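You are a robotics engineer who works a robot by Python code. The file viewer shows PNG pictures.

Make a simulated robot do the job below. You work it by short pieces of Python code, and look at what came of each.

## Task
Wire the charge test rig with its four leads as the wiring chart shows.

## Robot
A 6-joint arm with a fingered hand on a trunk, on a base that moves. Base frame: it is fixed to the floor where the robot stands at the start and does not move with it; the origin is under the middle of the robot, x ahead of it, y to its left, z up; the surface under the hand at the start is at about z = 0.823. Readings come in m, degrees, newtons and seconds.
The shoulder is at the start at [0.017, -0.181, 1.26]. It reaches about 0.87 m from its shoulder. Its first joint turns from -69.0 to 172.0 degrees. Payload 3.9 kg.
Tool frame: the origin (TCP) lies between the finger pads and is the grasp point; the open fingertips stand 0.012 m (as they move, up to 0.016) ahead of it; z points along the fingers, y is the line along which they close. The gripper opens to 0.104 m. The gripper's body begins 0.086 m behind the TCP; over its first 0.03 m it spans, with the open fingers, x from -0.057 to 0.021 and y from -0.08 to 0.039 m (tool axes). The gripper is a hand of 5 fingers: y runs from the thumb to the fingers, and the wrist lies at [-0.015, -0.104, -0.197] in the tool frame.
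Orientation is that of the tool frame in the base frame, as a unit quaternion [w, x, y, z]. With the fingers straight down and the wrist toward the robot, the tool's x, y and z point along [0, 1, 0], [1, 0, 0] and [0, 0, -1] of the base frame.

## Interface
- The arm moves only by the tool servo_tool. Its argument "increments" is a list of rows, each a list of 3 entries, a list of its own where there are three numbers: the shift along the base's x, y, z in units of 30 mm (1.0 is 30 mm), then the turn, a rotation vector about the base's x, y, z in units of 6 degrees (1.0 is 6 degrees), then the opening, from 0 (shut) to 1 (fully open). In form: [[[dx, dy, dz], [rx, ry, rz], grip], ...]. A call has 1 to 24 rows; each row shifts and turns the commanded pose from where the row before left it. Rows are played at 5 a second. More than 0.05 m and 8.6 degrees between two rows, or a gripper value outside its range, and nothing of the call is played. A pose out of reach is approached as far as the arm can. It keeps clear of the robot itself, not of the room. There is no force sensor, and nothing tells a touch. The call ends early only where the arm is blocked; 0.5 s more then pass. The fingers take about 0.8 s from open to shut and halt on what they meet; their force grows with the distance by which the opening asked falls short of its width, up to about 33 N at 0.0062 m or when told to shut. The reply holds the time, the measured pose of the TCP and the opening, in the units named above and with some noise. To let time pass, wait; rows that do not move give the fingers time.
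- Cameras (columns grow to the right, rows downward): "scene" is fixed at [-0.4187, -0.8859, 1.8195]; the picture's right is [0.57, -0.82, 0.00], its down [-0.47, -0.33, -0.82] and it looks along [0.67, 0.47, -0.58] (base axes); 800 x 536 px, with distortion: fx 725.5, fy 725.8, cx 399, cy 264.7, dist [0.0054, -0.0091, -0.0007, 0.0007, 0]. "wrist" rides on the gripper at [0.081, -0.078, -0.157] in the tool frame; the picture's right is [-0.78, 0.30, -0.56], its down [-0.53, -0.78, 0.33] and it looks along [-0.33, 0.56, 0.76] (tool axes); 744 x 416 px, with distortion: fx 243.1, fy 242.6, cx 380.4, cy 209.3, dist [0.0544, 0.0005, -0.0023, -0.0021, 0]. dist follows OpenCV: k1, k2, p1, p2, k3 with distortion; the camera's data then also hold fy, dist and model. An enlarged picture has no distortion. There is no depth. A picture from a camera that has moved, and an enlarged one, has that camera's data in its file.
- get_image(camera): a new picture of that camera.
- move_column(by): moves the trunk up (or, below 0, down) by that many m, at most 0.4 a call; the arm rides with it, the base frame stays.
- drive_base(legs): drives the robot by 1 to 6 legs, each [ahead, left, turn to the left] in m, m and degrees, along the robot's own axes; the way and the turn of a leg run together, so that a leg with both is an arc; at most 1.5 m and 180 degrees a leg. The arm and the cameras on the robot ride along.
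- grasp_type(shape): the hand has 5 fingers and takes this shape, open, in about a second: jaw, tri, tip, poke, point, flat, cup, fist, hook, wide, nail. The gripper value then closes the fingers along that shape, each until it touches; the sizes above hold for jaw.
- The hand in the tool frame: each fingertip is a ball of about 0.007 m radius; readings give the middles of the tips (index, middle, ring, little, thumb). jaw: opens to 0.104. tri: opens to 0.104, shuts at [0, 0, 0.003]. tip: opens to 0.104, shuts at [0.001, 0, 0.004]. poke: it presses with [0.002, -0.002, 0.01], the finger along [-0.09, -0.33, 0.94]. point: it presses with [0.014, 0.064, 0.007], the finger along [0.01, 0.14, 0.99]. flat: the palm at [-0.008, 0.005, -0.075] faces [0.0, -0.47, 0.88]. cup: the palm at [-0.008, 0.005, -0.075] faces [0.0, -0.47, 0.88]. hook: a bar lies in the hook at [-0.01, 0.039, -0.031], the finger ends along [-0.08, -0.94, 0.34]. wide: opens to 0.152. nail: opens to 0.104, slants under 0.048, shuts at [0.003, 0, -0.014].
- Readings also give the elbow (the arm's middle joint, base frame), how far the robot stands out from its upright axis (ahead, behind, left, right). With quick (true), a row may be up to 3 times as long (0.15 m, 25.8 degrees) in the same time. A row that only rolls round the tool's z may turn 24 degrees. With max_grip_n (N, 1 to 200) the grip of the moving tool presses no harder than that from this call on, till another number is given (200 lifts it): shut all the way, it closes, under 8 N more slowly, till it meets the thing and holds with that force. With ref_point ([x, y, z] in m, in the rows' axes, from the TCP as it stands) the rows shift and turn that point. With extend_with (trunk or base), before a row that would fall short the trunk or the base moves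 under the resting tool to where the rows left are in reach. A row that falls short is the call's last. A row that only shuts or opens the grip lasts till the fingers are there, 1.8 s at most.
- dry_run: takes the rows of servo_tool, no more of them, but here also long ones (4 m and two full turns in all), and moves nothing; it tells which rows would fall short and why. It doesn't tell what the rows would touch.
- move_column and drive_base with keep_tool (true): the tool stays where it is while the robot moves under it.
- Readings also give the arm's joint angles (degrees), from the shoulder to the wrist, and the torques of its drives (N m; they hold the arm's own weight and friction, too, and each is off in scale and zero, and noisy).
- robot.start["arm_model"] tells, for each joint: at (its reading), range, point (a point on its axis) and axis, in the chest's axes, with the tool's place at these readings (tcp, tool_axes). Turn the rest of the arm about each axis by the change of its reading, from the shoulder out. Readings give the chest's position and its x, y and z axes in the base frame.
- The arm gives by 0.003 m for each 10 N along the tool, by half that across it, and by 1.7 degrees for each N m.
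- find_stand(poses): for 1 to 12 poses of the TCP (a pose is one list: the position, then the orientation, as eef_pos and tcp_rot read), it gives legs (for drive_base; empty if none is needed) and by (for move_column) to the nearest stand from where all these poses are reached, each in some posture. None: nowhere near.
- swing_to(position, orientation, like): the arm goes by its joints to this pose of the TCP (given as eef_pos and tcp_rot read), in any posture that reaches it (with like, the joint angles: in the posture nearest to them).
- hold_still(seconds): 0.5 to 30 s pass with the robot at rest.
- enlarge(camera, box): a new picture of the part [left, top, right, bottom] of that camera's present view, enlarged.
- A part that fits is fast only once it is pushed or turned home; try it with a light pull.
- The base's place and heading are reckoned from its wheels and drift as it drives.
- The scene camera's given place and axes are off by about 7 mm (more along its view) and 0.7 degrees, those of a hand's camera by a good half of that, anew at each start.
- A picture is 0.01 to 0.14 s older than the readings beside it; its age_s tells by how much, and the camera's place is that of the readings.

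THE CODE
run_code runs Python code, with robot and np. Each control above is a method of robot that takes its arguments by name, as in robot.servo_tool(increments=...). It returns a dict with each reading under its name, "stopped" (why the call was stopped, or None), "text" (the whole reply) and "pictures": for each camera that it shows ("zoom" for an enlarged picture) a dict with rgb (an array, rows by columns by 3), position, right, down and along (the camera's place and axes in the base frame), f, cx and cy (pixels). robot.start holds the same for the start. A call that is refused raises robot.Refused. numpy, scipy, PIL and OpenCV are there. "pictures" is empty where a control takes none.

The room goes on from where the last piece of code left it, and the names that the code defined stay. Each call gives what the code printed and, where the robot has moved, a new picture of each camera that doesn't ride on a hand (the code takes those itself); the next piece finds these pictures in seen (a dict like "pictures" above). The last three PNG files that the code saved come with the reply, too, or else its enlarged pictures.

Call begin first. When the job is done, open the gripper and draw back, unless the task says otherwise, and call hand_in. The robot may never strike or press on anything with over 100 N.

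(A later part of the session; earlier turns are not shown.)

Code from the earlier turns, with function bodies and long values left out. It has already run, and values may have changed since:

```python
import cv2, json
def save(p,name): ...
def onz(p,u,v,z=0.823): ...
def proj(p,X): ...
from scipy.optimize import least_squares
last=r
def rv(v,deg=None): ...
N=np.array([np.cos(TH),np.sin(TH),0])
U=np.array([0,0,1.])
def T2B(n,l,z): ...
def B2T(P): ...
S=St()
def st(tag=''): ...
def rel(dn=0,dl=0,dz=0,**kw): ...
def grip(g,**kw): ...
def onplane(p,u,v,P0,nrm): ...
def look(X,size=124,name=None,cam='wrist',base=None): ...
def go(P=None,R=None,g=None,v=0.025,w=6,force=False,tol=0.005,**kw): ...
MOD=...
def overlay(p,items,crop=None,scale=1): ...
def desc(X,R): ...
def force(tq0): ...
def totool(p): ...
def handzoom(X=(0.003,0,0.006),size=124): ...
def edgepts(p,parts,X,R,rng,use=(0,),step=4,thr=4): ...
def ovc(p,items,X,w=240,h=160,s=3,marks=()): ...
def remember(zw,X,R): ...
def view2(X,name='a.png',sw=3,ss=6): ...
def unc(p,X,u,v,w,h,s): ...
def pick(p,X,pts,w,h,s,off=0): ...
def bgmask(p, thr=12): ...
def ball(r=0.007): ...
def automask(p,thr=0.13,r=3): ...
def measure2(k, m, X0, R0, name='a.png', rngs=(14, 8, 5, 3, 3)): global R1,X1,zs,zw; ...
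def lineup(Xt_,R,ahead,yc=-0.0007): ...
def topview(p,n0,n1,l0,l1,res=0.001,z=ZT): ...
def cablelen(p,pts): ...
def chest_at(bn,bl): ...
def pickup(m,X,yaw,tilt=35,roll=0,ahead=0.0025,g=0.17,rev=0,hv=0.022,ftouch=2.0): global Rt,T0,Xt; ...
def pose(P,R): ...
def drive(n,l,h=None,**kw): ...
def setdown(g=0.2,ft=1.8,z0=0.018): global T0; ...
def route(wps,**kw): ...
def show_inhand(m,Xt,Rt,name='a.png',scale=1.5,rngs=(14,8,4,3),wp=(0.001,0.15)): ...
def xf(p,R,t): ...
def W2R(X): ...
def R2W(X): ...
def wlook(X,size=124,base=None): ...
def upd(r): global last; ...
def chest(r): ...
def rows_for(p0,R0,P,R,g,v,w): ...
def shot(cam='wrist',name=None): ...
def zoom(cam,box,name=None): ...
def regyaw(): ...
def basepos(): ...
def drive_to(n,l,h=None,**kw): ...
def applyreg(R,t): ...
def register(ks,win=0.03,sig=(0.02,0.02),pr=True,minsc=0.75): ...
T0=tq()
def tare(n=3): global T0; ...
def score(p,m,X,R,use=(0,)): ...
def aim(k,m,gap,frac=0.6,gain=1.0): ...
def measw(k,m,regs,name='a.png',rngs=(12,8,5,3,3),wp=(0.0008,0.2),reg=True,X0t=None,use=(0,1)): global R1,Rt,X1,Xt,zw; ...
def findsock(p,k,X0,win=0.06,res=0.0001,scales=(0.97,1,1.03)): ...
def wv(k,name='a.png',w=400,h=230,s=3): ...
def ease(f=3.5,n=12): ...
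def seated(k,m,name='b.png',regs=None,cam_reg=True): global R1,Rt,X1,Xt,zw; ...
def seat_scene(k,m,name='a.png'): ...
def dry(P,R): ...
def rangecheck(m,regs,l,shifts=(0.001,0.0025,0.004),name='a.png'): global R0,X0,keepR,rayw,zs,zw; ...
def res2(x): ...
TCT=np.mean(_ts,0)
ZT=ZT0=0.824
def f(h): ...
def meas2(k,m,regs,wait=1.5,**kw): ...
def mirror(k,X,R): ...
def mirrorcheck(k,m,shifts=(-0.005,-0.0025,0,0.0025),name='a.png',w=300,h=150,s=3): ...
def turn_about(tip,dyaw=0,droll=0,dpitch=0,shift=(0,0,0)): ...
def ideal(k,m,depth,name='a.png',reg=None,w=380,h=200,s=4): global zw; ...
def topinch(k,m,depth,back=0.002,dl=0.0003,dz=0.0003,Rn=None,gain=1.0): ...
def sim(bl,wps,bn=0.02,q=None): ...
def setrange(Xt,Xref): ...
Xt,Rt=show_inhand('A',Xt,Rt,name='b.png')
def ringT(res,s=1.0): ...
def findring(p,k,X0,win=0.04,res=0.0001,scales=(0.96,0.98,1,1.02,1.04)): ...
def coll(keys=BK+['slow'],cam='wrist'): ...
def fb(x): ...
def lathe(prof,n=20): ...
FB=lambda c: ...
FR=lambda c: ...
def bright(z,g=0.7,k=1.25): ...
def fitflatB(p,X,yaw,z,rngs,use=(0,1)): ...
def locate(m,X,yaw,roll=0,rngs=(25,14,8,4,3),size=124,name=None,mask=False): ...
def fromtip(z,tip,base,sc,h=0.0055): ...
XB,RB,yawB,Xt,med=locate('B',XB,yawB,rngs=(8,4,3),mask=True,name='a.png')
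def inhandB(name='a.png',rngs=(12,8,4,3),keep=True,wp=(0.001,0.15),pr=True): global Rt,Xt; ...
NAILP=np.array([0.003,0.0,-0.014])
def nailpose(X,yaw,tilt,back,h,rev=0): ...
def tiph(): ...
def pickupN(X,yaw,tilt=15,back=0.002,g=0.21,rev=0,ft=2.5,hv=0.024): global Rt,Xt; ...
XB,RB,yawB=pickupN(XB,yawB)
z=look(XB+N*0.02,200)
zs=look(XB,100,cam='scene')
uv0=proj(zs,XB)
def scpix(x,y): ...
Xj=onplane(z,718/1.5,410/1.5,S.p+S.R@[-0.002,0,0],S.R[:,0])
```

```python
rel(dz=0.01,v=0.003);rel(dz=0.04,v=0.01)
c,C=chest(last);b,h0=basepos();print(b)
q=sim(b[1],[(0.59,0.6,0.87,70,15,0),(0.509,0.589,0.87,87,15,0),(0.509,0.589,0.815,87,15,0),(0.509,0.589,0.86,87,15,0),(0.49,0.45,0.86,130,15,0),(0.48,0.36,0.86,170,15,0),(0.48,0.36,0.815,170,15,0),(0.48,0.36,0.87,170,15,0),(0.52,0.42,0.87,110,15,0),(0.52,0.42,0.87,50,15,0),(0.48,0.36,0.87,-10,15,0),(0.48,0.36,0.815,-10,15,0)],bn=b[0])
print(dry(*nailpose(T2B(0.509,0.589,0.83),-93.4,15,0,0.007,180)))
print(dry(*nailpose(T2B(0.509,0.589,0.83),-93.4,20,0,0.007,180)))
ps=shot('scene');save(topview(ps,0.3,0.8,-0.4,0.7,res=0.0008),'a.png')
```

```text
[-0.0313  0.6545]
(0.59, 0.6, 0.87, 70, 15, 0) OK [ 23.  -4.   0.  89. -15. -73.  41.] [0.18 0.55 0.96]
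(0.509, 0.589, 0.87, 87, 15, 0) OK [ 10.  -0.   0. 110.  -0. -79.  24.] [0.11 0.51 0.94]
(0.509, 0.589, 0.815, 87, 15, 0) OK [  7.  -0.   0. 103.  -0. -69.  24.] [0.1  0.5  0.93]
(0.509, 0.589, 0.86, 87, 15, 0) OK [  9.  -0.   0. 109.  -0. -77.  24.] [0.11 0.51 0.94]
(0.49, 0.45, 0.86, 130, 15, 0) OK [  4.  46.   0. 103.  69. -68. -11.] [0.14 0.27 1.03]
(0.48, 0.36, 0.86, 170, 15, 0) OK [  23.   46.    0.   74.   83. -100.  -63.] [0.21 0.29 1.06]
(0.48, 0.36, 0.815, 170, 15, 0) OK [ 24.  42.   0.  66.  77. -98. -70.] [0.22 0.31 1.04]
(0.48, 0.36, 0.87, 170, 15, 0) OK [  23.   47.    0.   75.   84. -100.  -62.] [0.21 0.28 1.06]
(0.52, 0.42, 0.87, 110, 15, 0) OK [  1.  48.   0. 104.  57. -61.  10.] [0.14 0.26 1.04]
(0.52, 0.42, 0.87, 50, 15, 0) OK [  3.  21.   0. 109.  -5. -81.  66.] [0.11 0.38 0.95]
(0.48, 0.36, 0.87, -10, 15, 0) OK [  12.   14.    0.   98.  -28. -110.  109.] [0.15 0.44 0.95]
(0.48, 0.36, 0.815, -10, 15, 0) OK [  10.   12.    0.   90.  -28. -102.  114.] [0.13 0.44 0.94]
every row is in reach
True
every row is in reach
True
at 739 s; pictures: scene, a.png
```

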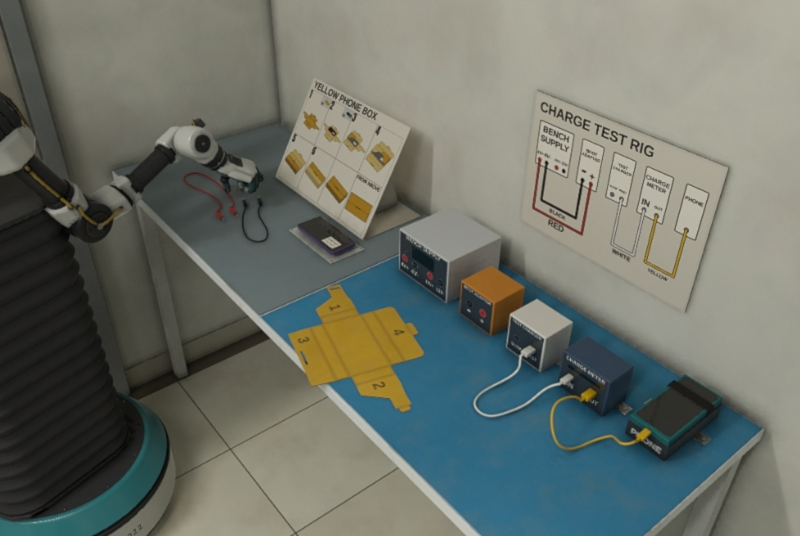

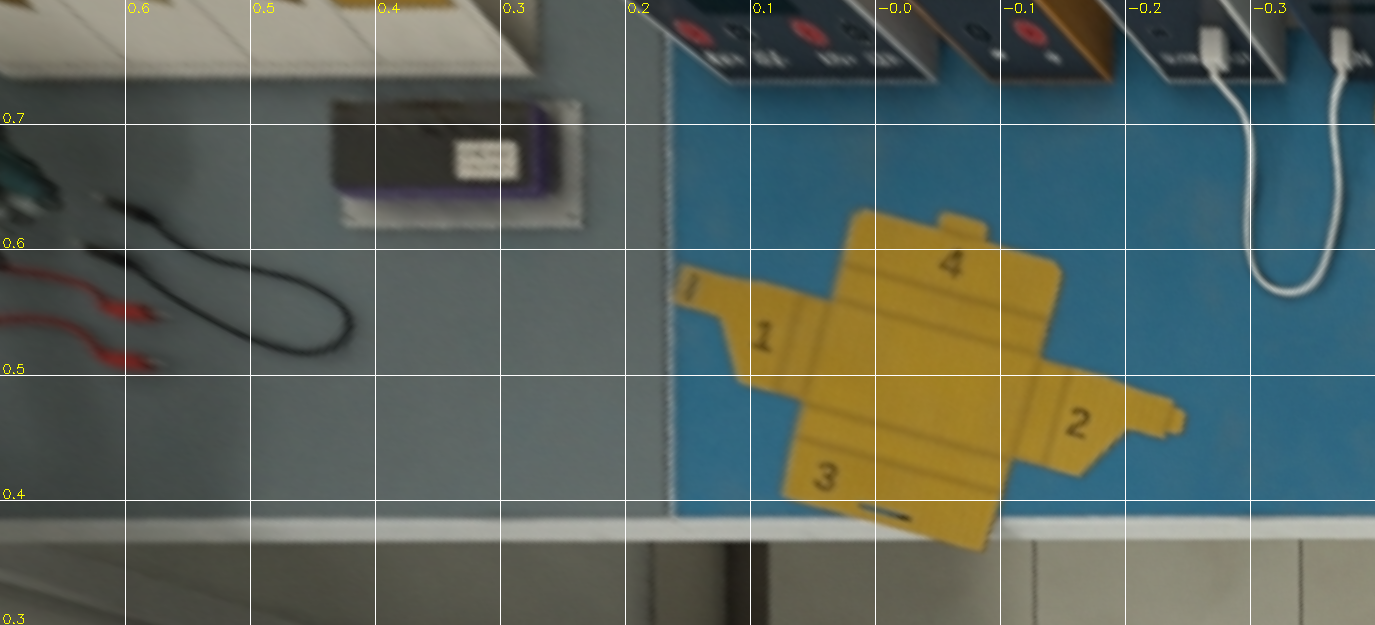

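```python
FEAT=FR
XR=T2B(0.5093,0.5889,ZT+0.0055);yawR=-93.4
P,Rh=nailpose(XR,yawR,15,0,0.05,180);go(P,Rh,v=0.015)
XR,RR,yawR=pickupN(XR,yawR,tilt=15,back=0.0,rev=180)
```

```text
T [0.5079 0.5878 0.8295] yaw -93.9 up -0.0 roll 0.0 0.14 corr [ 0.9 -1.5 -8.7]
T [0.5082 0.5874 0.8295] yaw -93.9 up -0.0 roll 0.0 0.23 corr [-0.5 -0.3 -3.6]
touch 7.1 12.0 [0.3 0.2 5.5]
final [ 1.3  0.7 -7.8] left [ 0.7 -0.1 -6.4] 0.15
at 746 s; pictures: scene, c.png, b.png, a.png
```

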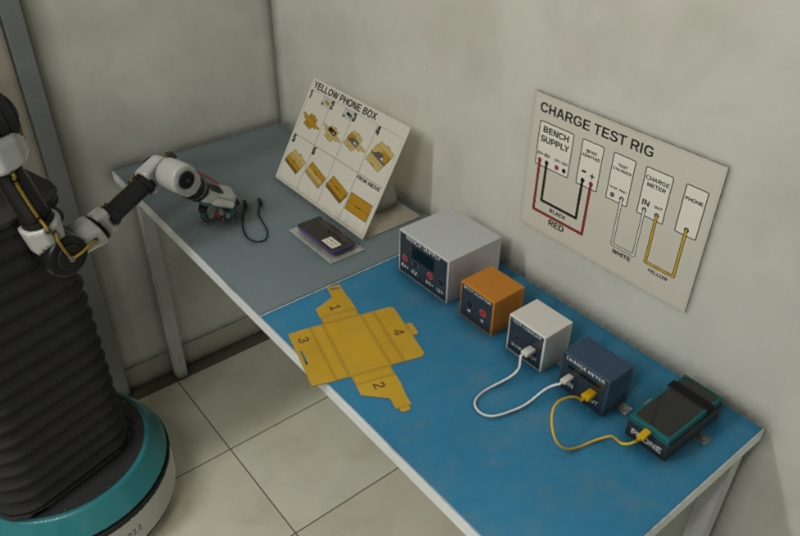

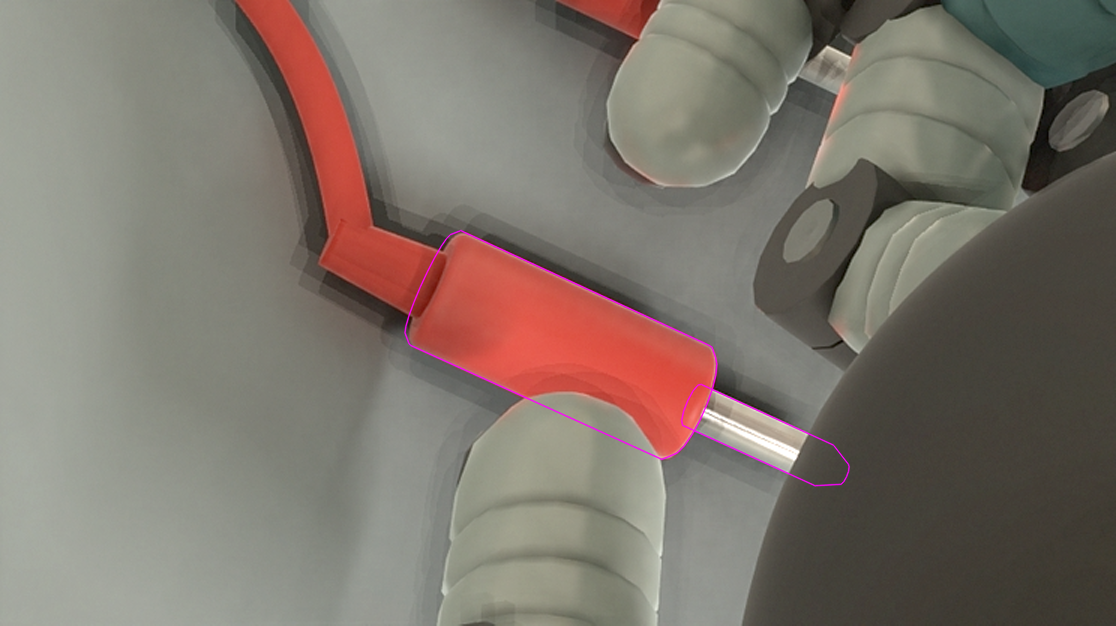

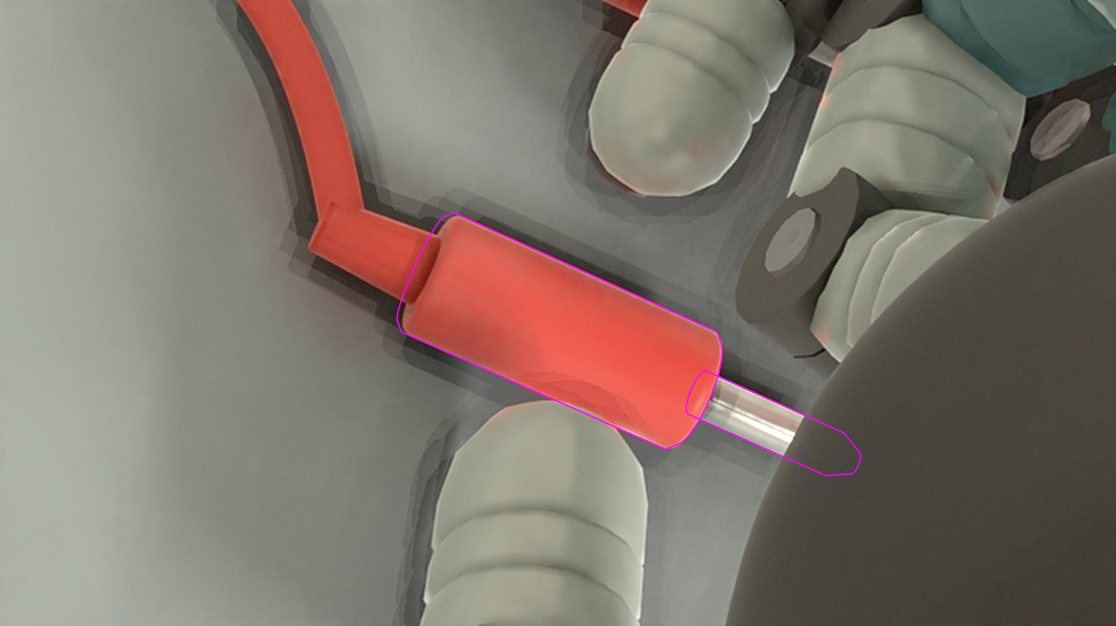

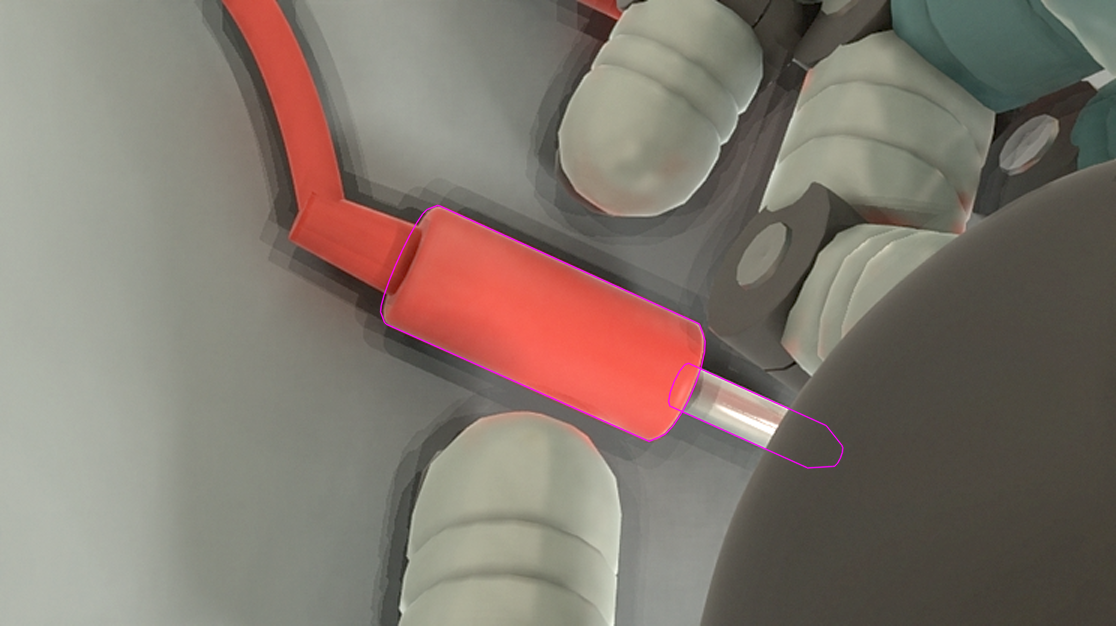

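```python
z=look(XR,100,cam='scene');save(ovc(bright(z),[],XR,w=300,h=220,s=3),'c.png')
grip(0.0,max_grip_n=5);upd(robot.hold_still(seconds=0.6));print(force(T0).round(1),tiph()*1000,last['grip_width'],last['fingertips'][0],last['fingertips'][4])
z=look(XR,100,cam='scene');save(ovc(bright(z),[],XR,w=300,h=220,s=3),'b.png')
z=look(XR,124);save(overlay(bright(z),[('B',XR,RR)],scale=1.5),'a.png')
```

```text
[ 0.6 -0.3 -2.1] 5.83398606339014 0.0054 [0.0039, 0.008, -0.0142] [0.0013, -0.0118, -0.0149]
at 748 s; pictures: scene, c.png, b.png, a.png
```

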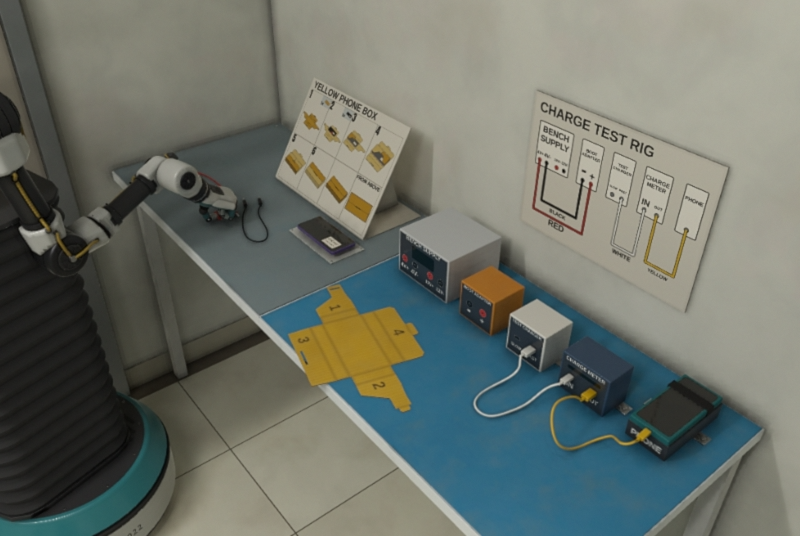

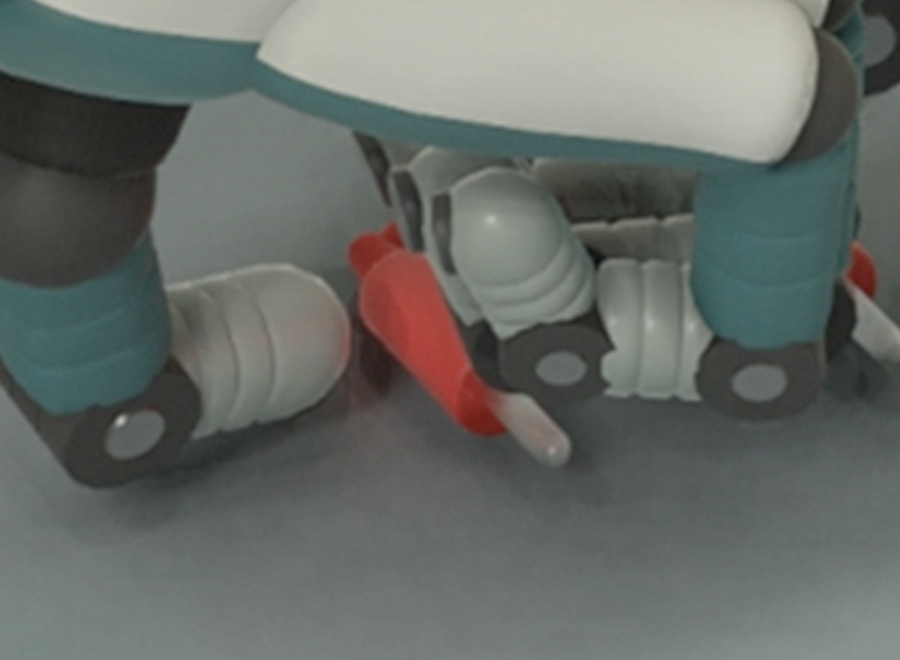

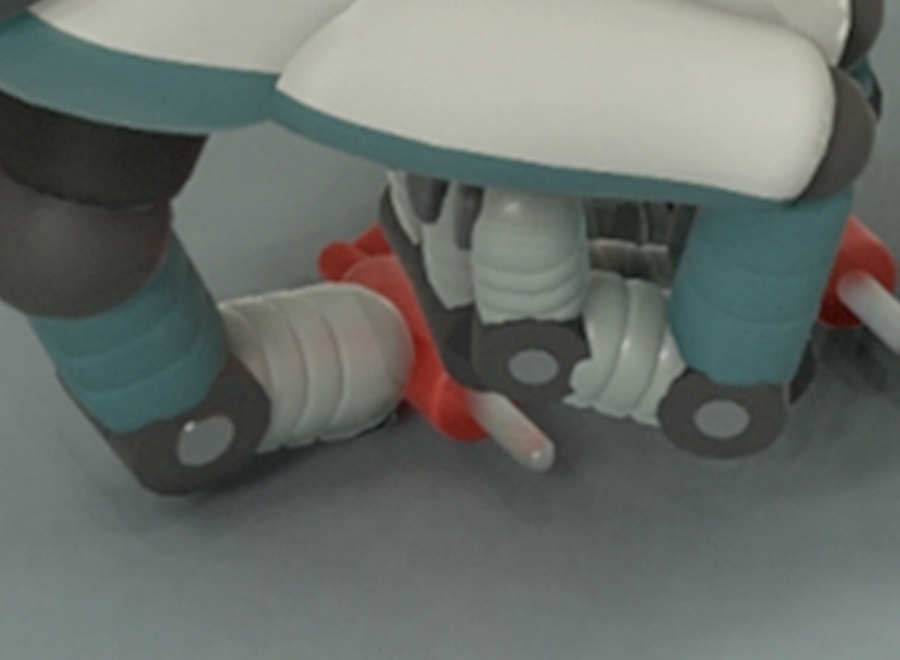

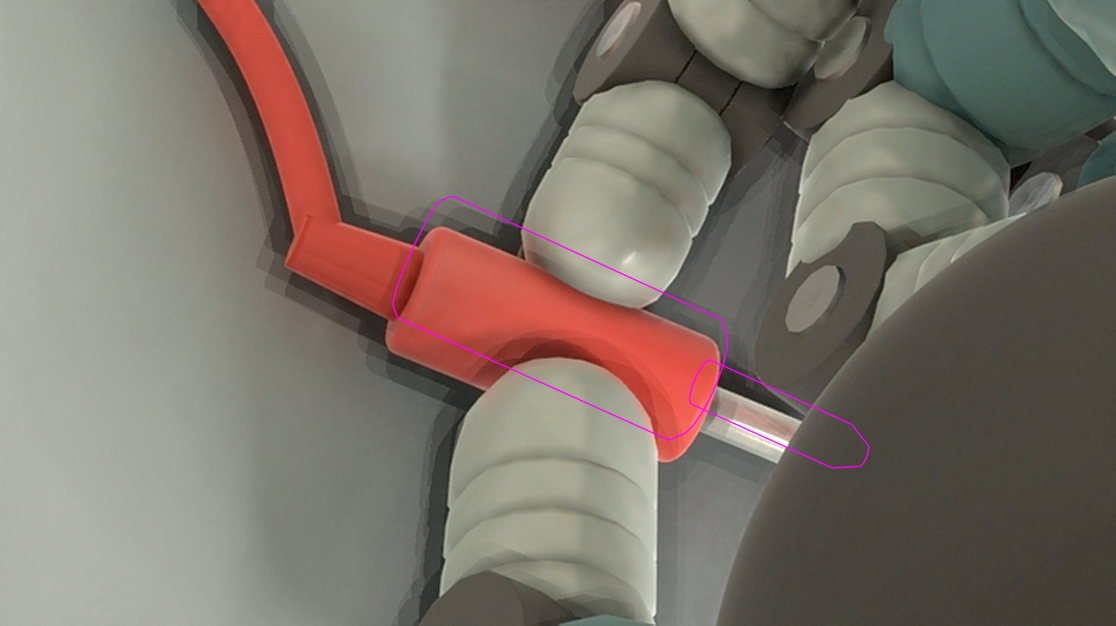

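```python
rel(dz=0.008,v=0.004);rel(dz=0.016,v=0.008);upd(robot.hold_still(seconds=0.6));print(last['grip_width'],last['fingertips'][0],last['fingertips'][4])
X=S.p+S.R@NAILP
z=look(X,100,cam='scene');save(ovc(bright(z),[],X,w=300,h=220,s=3),'b.png')
z=look(X,124);save(overlay(bright(z),[],scale=1.5),'a.png')
```

```text
0.0052 [0.0039, 0.008, -0.0142] [0.0013, -0.0118, -0.0149]
at 751 s; pictures: scene, b.png, a.png
```

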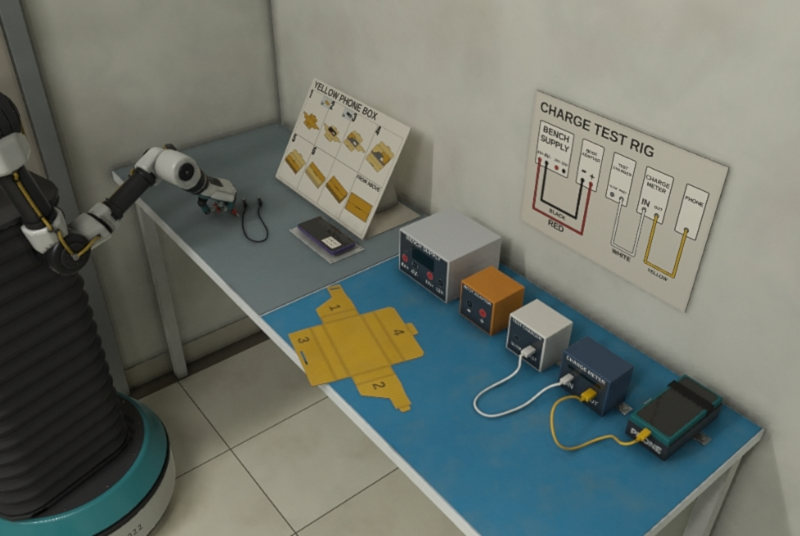

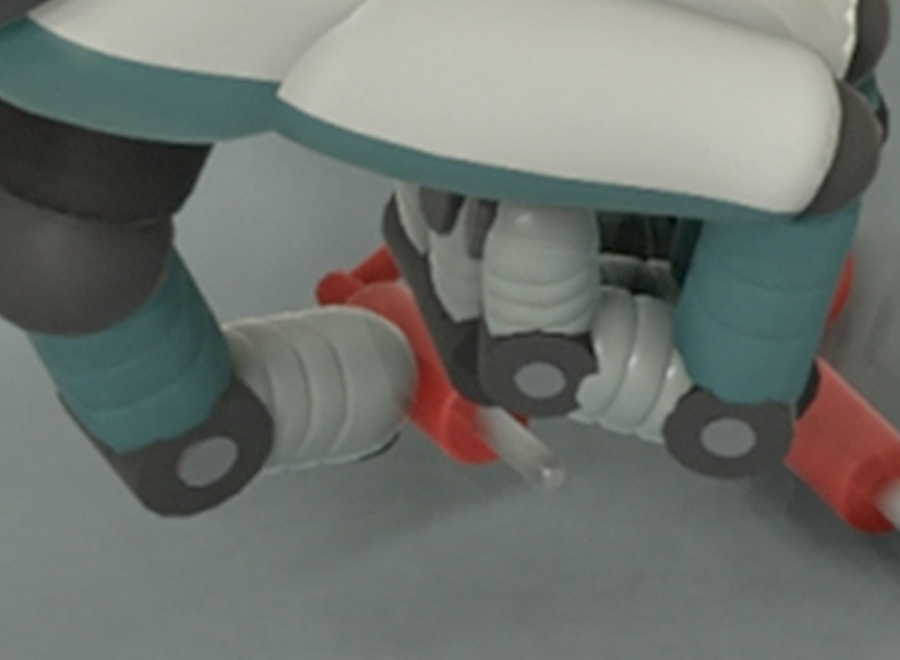

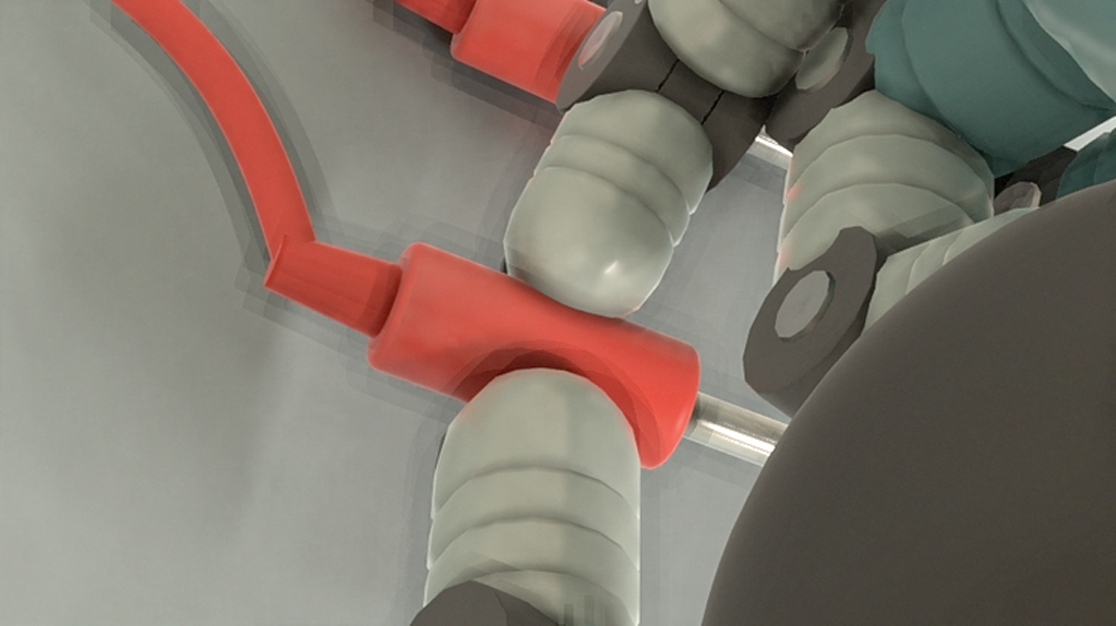

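```python
wps=[(0.505,0.585,0.85,87,15,0),(0.485,0.46,0.85,125,15,0),(0.485,0.38,0.85,160,15,0),(0.49,0.33,0.85,184,12,0)]
sim(b[1],wps+[(0.49,0.33,0.815,184,12,0)],bn=b[0])
sim(b[1],[(0.50,0.33,0.87,50,15,0),(0.49,0.33,0.87,4,15,0),(0.49,0.33,0.815,4,15,0)],bn=b[0],q=np.array([3,21,0,109,-5,-81,66.]))
route(wps[1:3],v=0.012,w=4)
X=S.p+S.R@NAILP;z=look(X,160);save(overlay(bright(z),[],scale=1.2),'a.png');st()
```

```text
(0.505, 0.585, 0.85, 87, 15, 0) OK [  8.   0.   0. 108.   0. -75.  25.] [0.1  0.5  0.94]
(0.485, 0.46, 0.85, 125, 15, 0) OK [  1.  43.   0. 106.  62. -66.  -5.] [0.13 0.28 1.02]
(0.485, 0.38, 0.85, 160, 15, 0) OK [ 18.  46.   0.  79.  84. -91. -53.] [0.2  0.28 1.05]
(0.49, 0.33, 0.85, 184, 12, 0) OK [  33.   42.    0.   58.   72. -110.  -85.] [0.25 0.32 1.07]
(0.49, 0.33, 0.815, 184, 12, 0) OK [  36.   39.    0.   49.   67. -107.  -92.] [0.26 0.34 1.06]
(0.5, 0.33, 0.87, 50, 15, 0) OK [-12.  47.   0. 112.  12. -69.  84.] [0.08 0.25 1.04]
(0.49, 0.33, 0.87, 4, 15, 0) OK [   6.   23.    0.  102.  -17. -102.  102.] [0.13 0.38 0.96]
(0.49, 0.33, 0.815, 4, 15, 0) OK [  5.  20.   0.  95. -20. -93. 105.] [0.12 0.39 0.95]
 T [0.4854 0.3806 0.8483] err [ 0.4  0.6 -1.7] rot err [ 0.  -0.1 -0. ] w 0.0051 q [ 16.9  46.6  81.1  83.6 -90.  -51.9] elb [0.17 0.29 1.05] t 755.4
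at 755 s; pictures: scene, a.png
```

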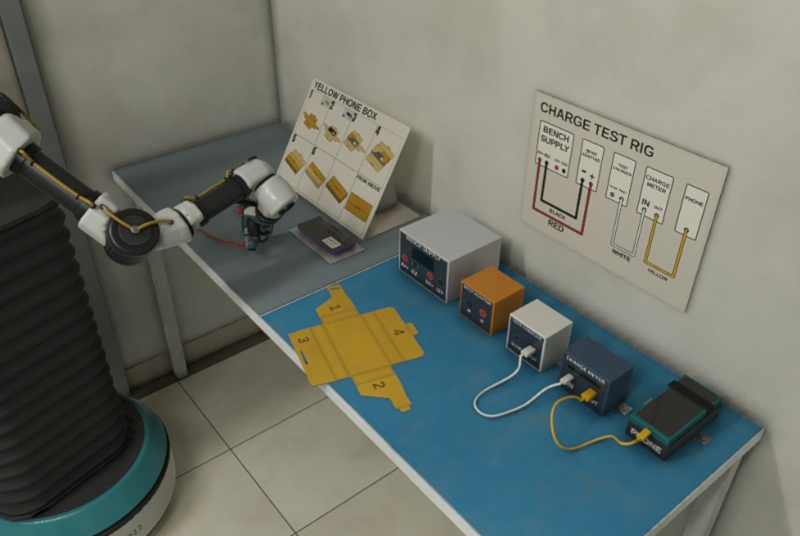

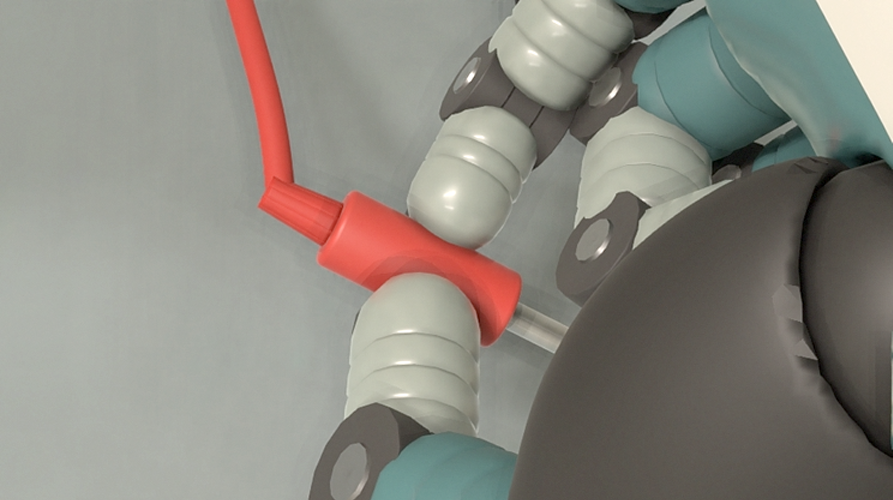

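```python
def setdownN(g=0.2,h0=0.016):
    go(S.cp+U*(h0-tiph()),v=0.004);tare()
    for i in range(14):
        rel(dz=-0.0009);F=force(T0)
        if F[2]>2 and tiph()<0.012 or F[2]>4:break
    print('touch',round((S.cp+S.cR@NAILP)[2]*1000-ZT*1000,1),round(tiph()*1000,1),F.round(1))
    rel(dz=0.0015);grip(g)
route([(0.49,0.335,0.845,182,14,0)],v=0.01,w=4)
setdownN()
rel(dz=0.008,v=0.004);rel(dz=0.04,v=0.01)
X=S.p+S.R@NAILP;X[2]=ZT+0.0055
z=look(X,160);save(overlay(bright(z),[],scale=1.2),'a.png');st()
```

```text
touch 6.9 7.4 [-0.4 -1.2  3. ]
 T [0.4903 0.3374 0.8672] err [0.3 2.4 1.1] rot err [ 0.3 -0.1  0.2] w 0.0215 q [  32.5   42.5   62.8   75.1 -111.1  -78.4] elb [0.23 0.32 1.07] t 769.0
at 769 s; pictures: scene, a.png
```

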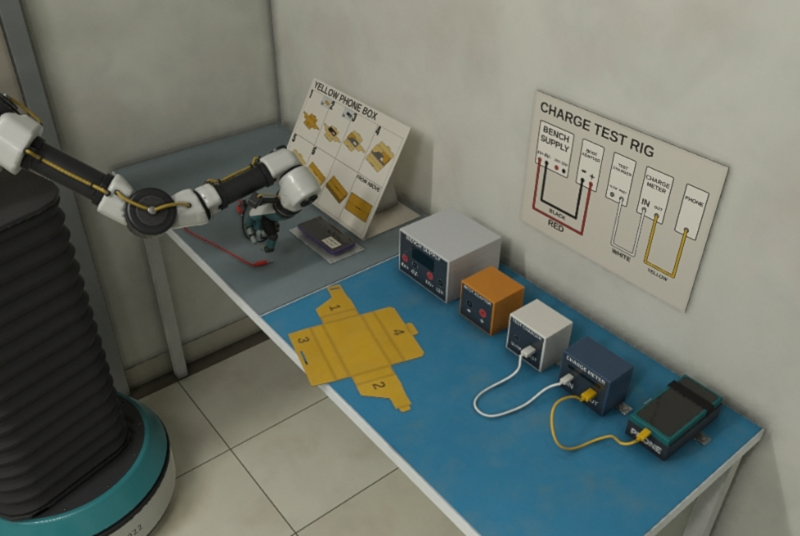

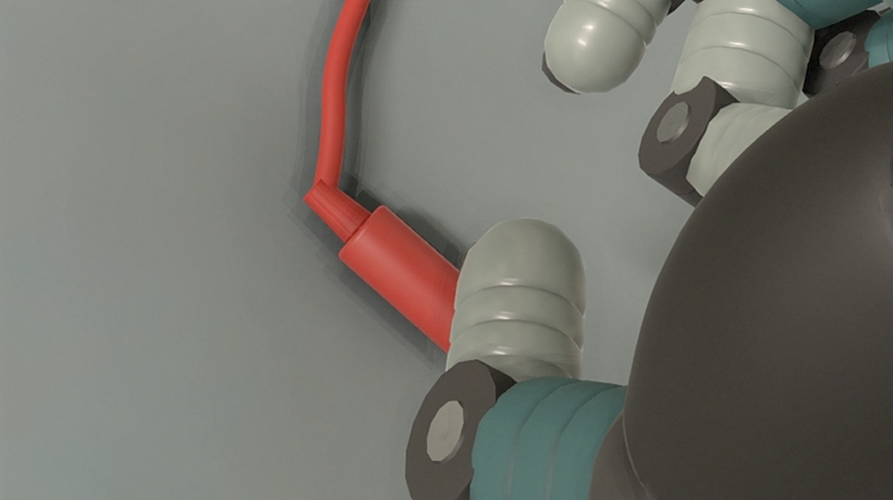

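```python
route([(0.50,0.39,0.87,150,15,0),(0.53,0.43,0.87,110,15,0),(0.54,0.42,0.87,50,15,0),(0.50,0.35,0.87,10,15,0)],v=0.02,w=8)
p=shot('wrist');save(topview(p,0.38,0.62,0.2,0.6,res=0.0004,z=ZT+0.0055),'a.png');st()
zs=look(T2B(0.49,0.33,0.83),133,cam='scene');save(topview(zs,0.44,0.54,0.26,0.40,res=0.0002,z=ZT+0.0055),'b.png')
```

```text
T [0.5007 0.3519 0.8699] err [ 0.7  1.9 -0.1] rot err [-0.  -0.1  0.2] w 0.0215 q [  7.7  18.9 102.7 -20.  -98.8  96. ] elb [0.11 0.4  0.95] t 776.0
at 776 s; pictures: scene, a.png, b.png
```

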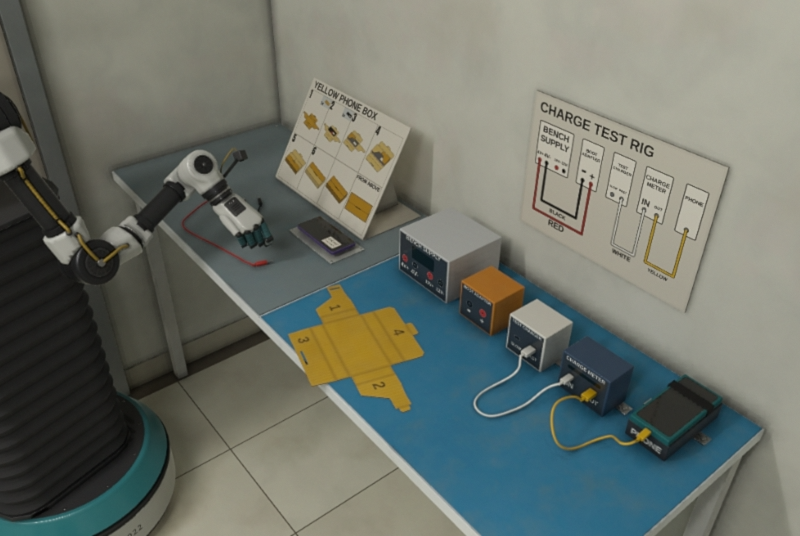

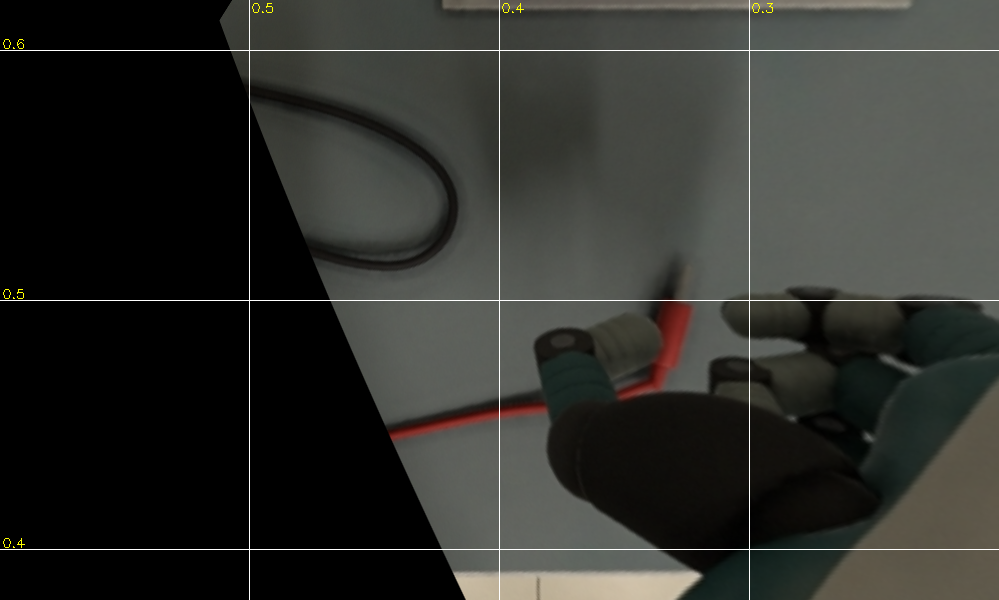

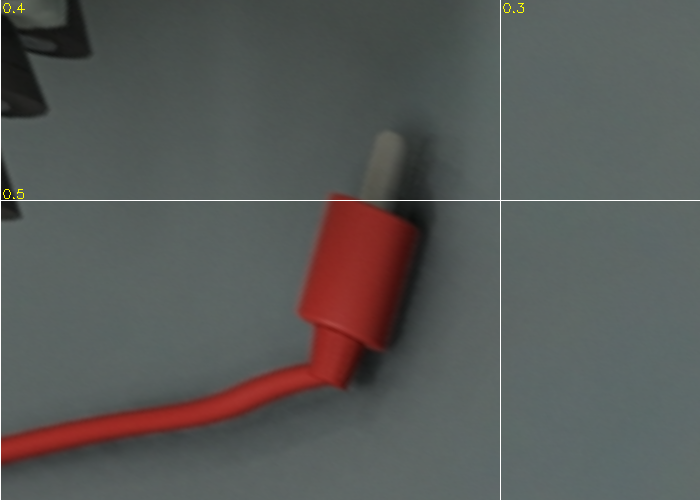

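```python
XR=T2B(0.486,0.329,ZT+0.0055);yawR=-14
print(dry(*nailpose(XR,yawR,15,0.002,0.005)))
P,Rh=nailpose(XR,yawR,15,0.002,0.04);go(P,Rh,v=0.012)
XR,RR,yawR=pickupN(XR,yawR,tilt=15,back=0.002);st()
```

```text
every row is in reach
True
T [0.4867 0.3313 0.8295] yaw -15.9 up -0.0 roll 0.0 0.09 corr [ 1.2  1.4 -9.2]
T [0.4887 0.3317 0.8295] yaw -15.8 up -0.0 roll 0.0 0.11 corr [ 1.1 -0.3 -3.2]
touch 5.3 6.3 [-0.3  0.4  3.5]
final [  3.5   0.5 -12.5] left [-1.2 -0.2 -1.3] 0.15
 T [0.4881 0.3318 0.816 ] err [1.  1.4 1. ] rot err [-0.1 -0.2  0.1] w 0.0219 q [  12.5   15.2   86.6  -25.  -103.7  118.6] elb [0.13 0.43 0.95] t 784.3
at 784 s; pictures: scene, c.png, b.png, a.png
```

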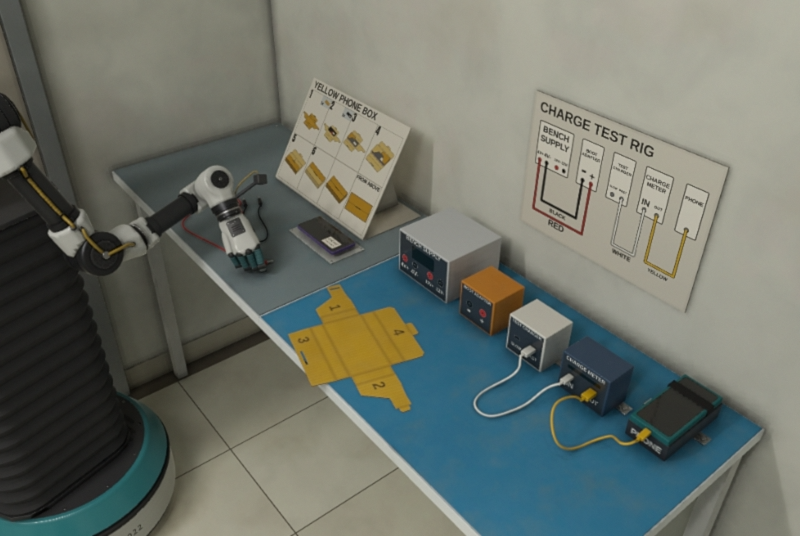

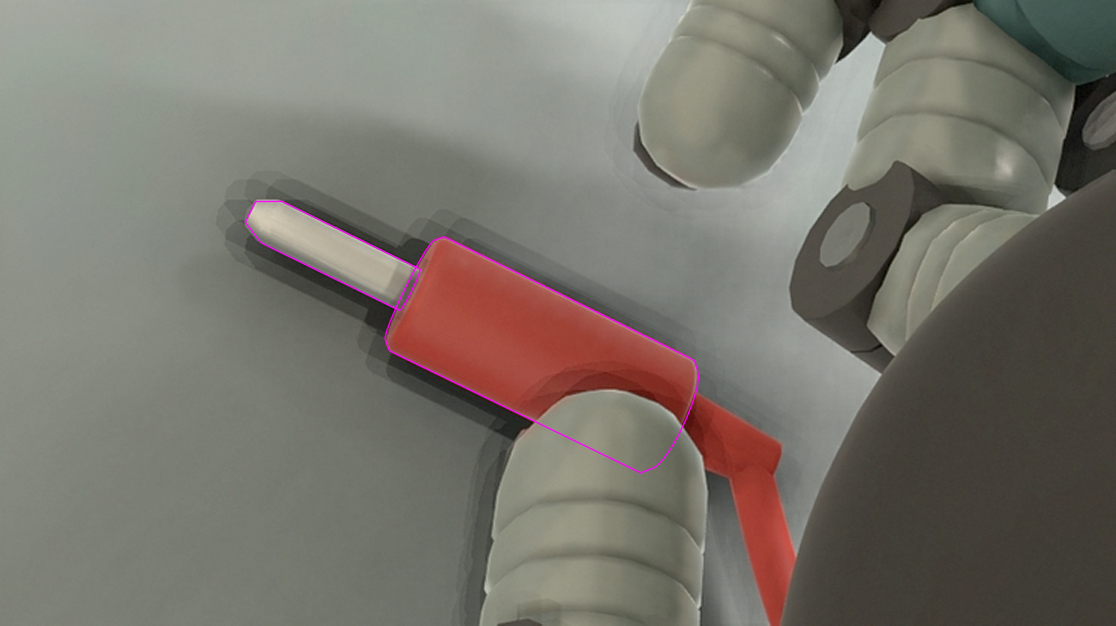

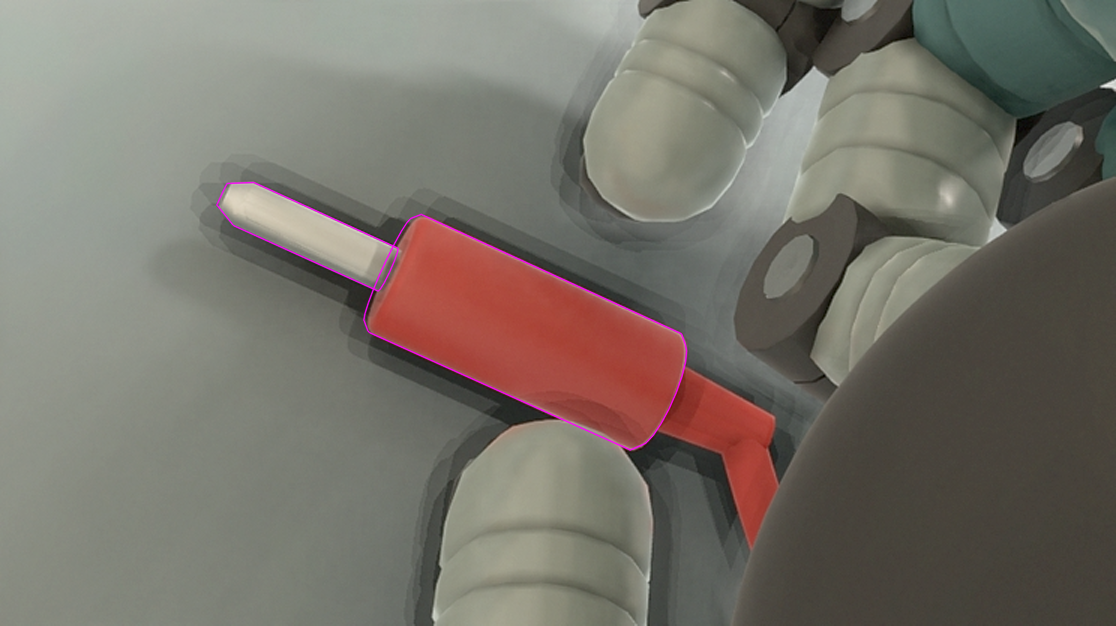

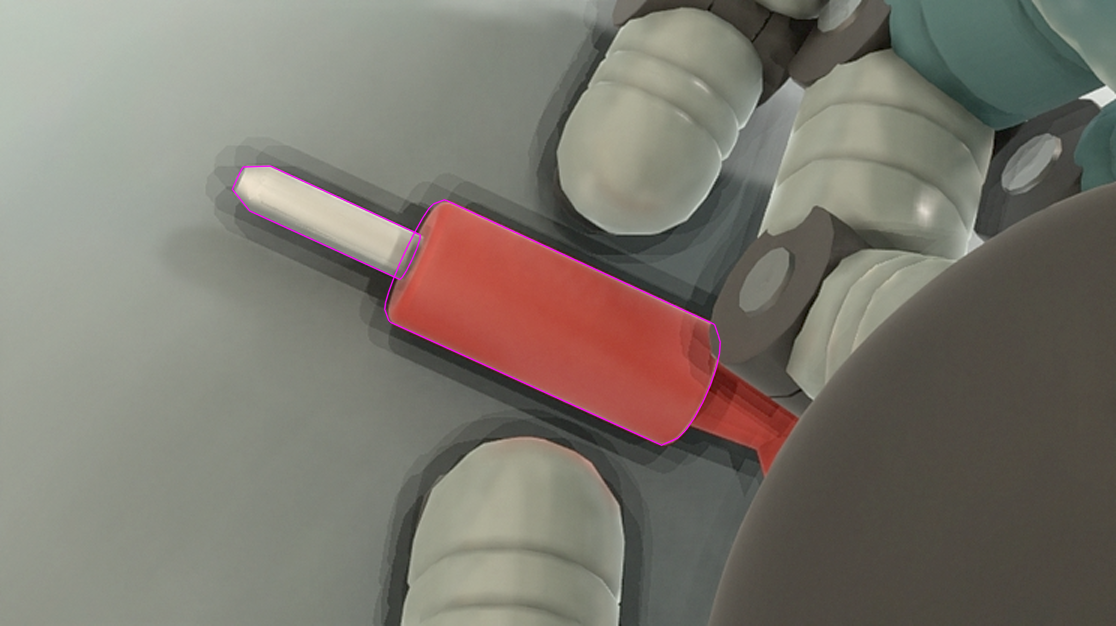

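```python
def nailmask(p):
    q=totool(p);H,W=p['rgb'].shape[:2];m=np.zeros((H,W),np.uint8);ft=np.array(last['fingertips'])
    caps=[(ft[4],ft[4]+[0,-0.024,-0.002],0.0095),(ft[0],ft[0]+[-0.001,0.014,-0.012],0.0082),(np.array([-0.009,0.003,-0.033]),np.array([-0.009,-0.004,-0.047]),0.0105),(np.array([-0.007,-0.035,-0.05]),np.array([-0.007,-0.04,-0.06]),0.022)]
    for a,b_,r in caps:
        for t in np.linspace(0,1,6):
            X=a*(1-t)+b_*t;u=proj(q,X);rr=q['f']*r/((X-q['position'])@q['along'])
            cv2.circle(m,(int(u[0]),int(u[1])),int(rr),1,-1)
    return m==0
def inhandB(name='a.png',rngs=(14,8,4,3),keep=True,wp=(0.001,0.15)):
    global Xt,Rt
    hz=handzoom((0.008,0,-0.011));hzt=totool(hz);hzt['mask']=nailmask(hz);X0=Xt.copy()
    Xt,Rt=fitB([hzt],Xt,Rt,rngs=rngs,wp=wp);dr=np.linalg.norm(Xt-TCT)-np.linalg.norm(X0-TCT)
    if keep:Xt=setrange(Xt,X0)
    print('in tool',(Xt*1000).round(1),'range',round(dr*1000,1),desc(S.p+S.R@Xt,S.R@Rt),last['grip_width'],last['fingertips'][0],last['fingertips'][4])
    if name:
        q=bright(hzt);q['rgb']=(q['rgb']*(0.75+0.25*hzt['mask'][...,None])).astype(np.uint8);save(overlay(q,[('B',Xt,Rt)],scale=1.5),name)
def fitB(ps,X,R,rngs=(14,8,4,3),wp=(0.002,0.15),use=(0,1)):
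    parts=MOD['B'];X0=X.copy();R0=R.copy();x=np.zeros(5)+1e-9
    for rng in rngs:
        E=[edgepts(p,parts,X,R,rng*p.get('rs',1),use,step=3) for p in ps]
        M=[(np.array([parts[k][a]*(1-t)+parts[k][b]*t for k,a,b,t,q,n in e]),np.array([o[4] for o in e]),np.array([o[5] for o in e])) for e in E]
        def f(x):
            Xn=X0+R0@x[:3];Rn=R0@rv(np.r_[1e-12,x[3:]])
            return np.concatenate([((proj(p,Xn+V@Rn.T)-Q)*Nn).sum(1) for p,(V,Q,Nn) in zip(ps,M) if len(V)>1]+[x[:3]/wp[0],x[3:]/wp[1]])
        s=least_squares(f,x,loss='cauchy',f_scale=max(1,rng/4),x_scale=[.001]*3+[.05]*2);x=s.x;X=X0+R0@x[:3];R=R0@rv(np.r_[1e-12,x[3:]])
    return X,R
rel(dz=0.0005)
grip(0.0,max_grip_n=5);upd(robot.hold_still(seconds=0.6))
inhandB('b.png',rngs=(25,14,8,4,3))
rel(dz=0.008,v=0.004);rel(dz=0.016,v=0.008);grip(0.0,max_grip_n=9);upd(robot.hold_still(seconds=0.8))
inhandB('a.png')
X=S.p+S.R@Xt;z=look(X,100,cam='scene');save(ovc(bright(z),[('B',X,S.R@Rt)],X,w=300,h=220,s=3),'c.png')
```

```text
in tool [  4.4  -1.4 -11. ] range -1.0 T [0.4881 0.3338 0.8284] yaw -18.7 up -3.6 roll -0.2 0.0065 [0.004, 0.0081, -0.0141] [0.003, -0.0134, -0.0162]
in tool [  4.5  -1.7 -10.8] range 0.2 T [0.4898 0.3324 0.8503] yaw -18.2 up -2.9 roll -0.2 0.0061 [0.0036, 0.0081, -0.0137] [0.0033, -0.0136, -0.0148]
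at 790 s; pictures: scene, b.png, a.png, c.png
```

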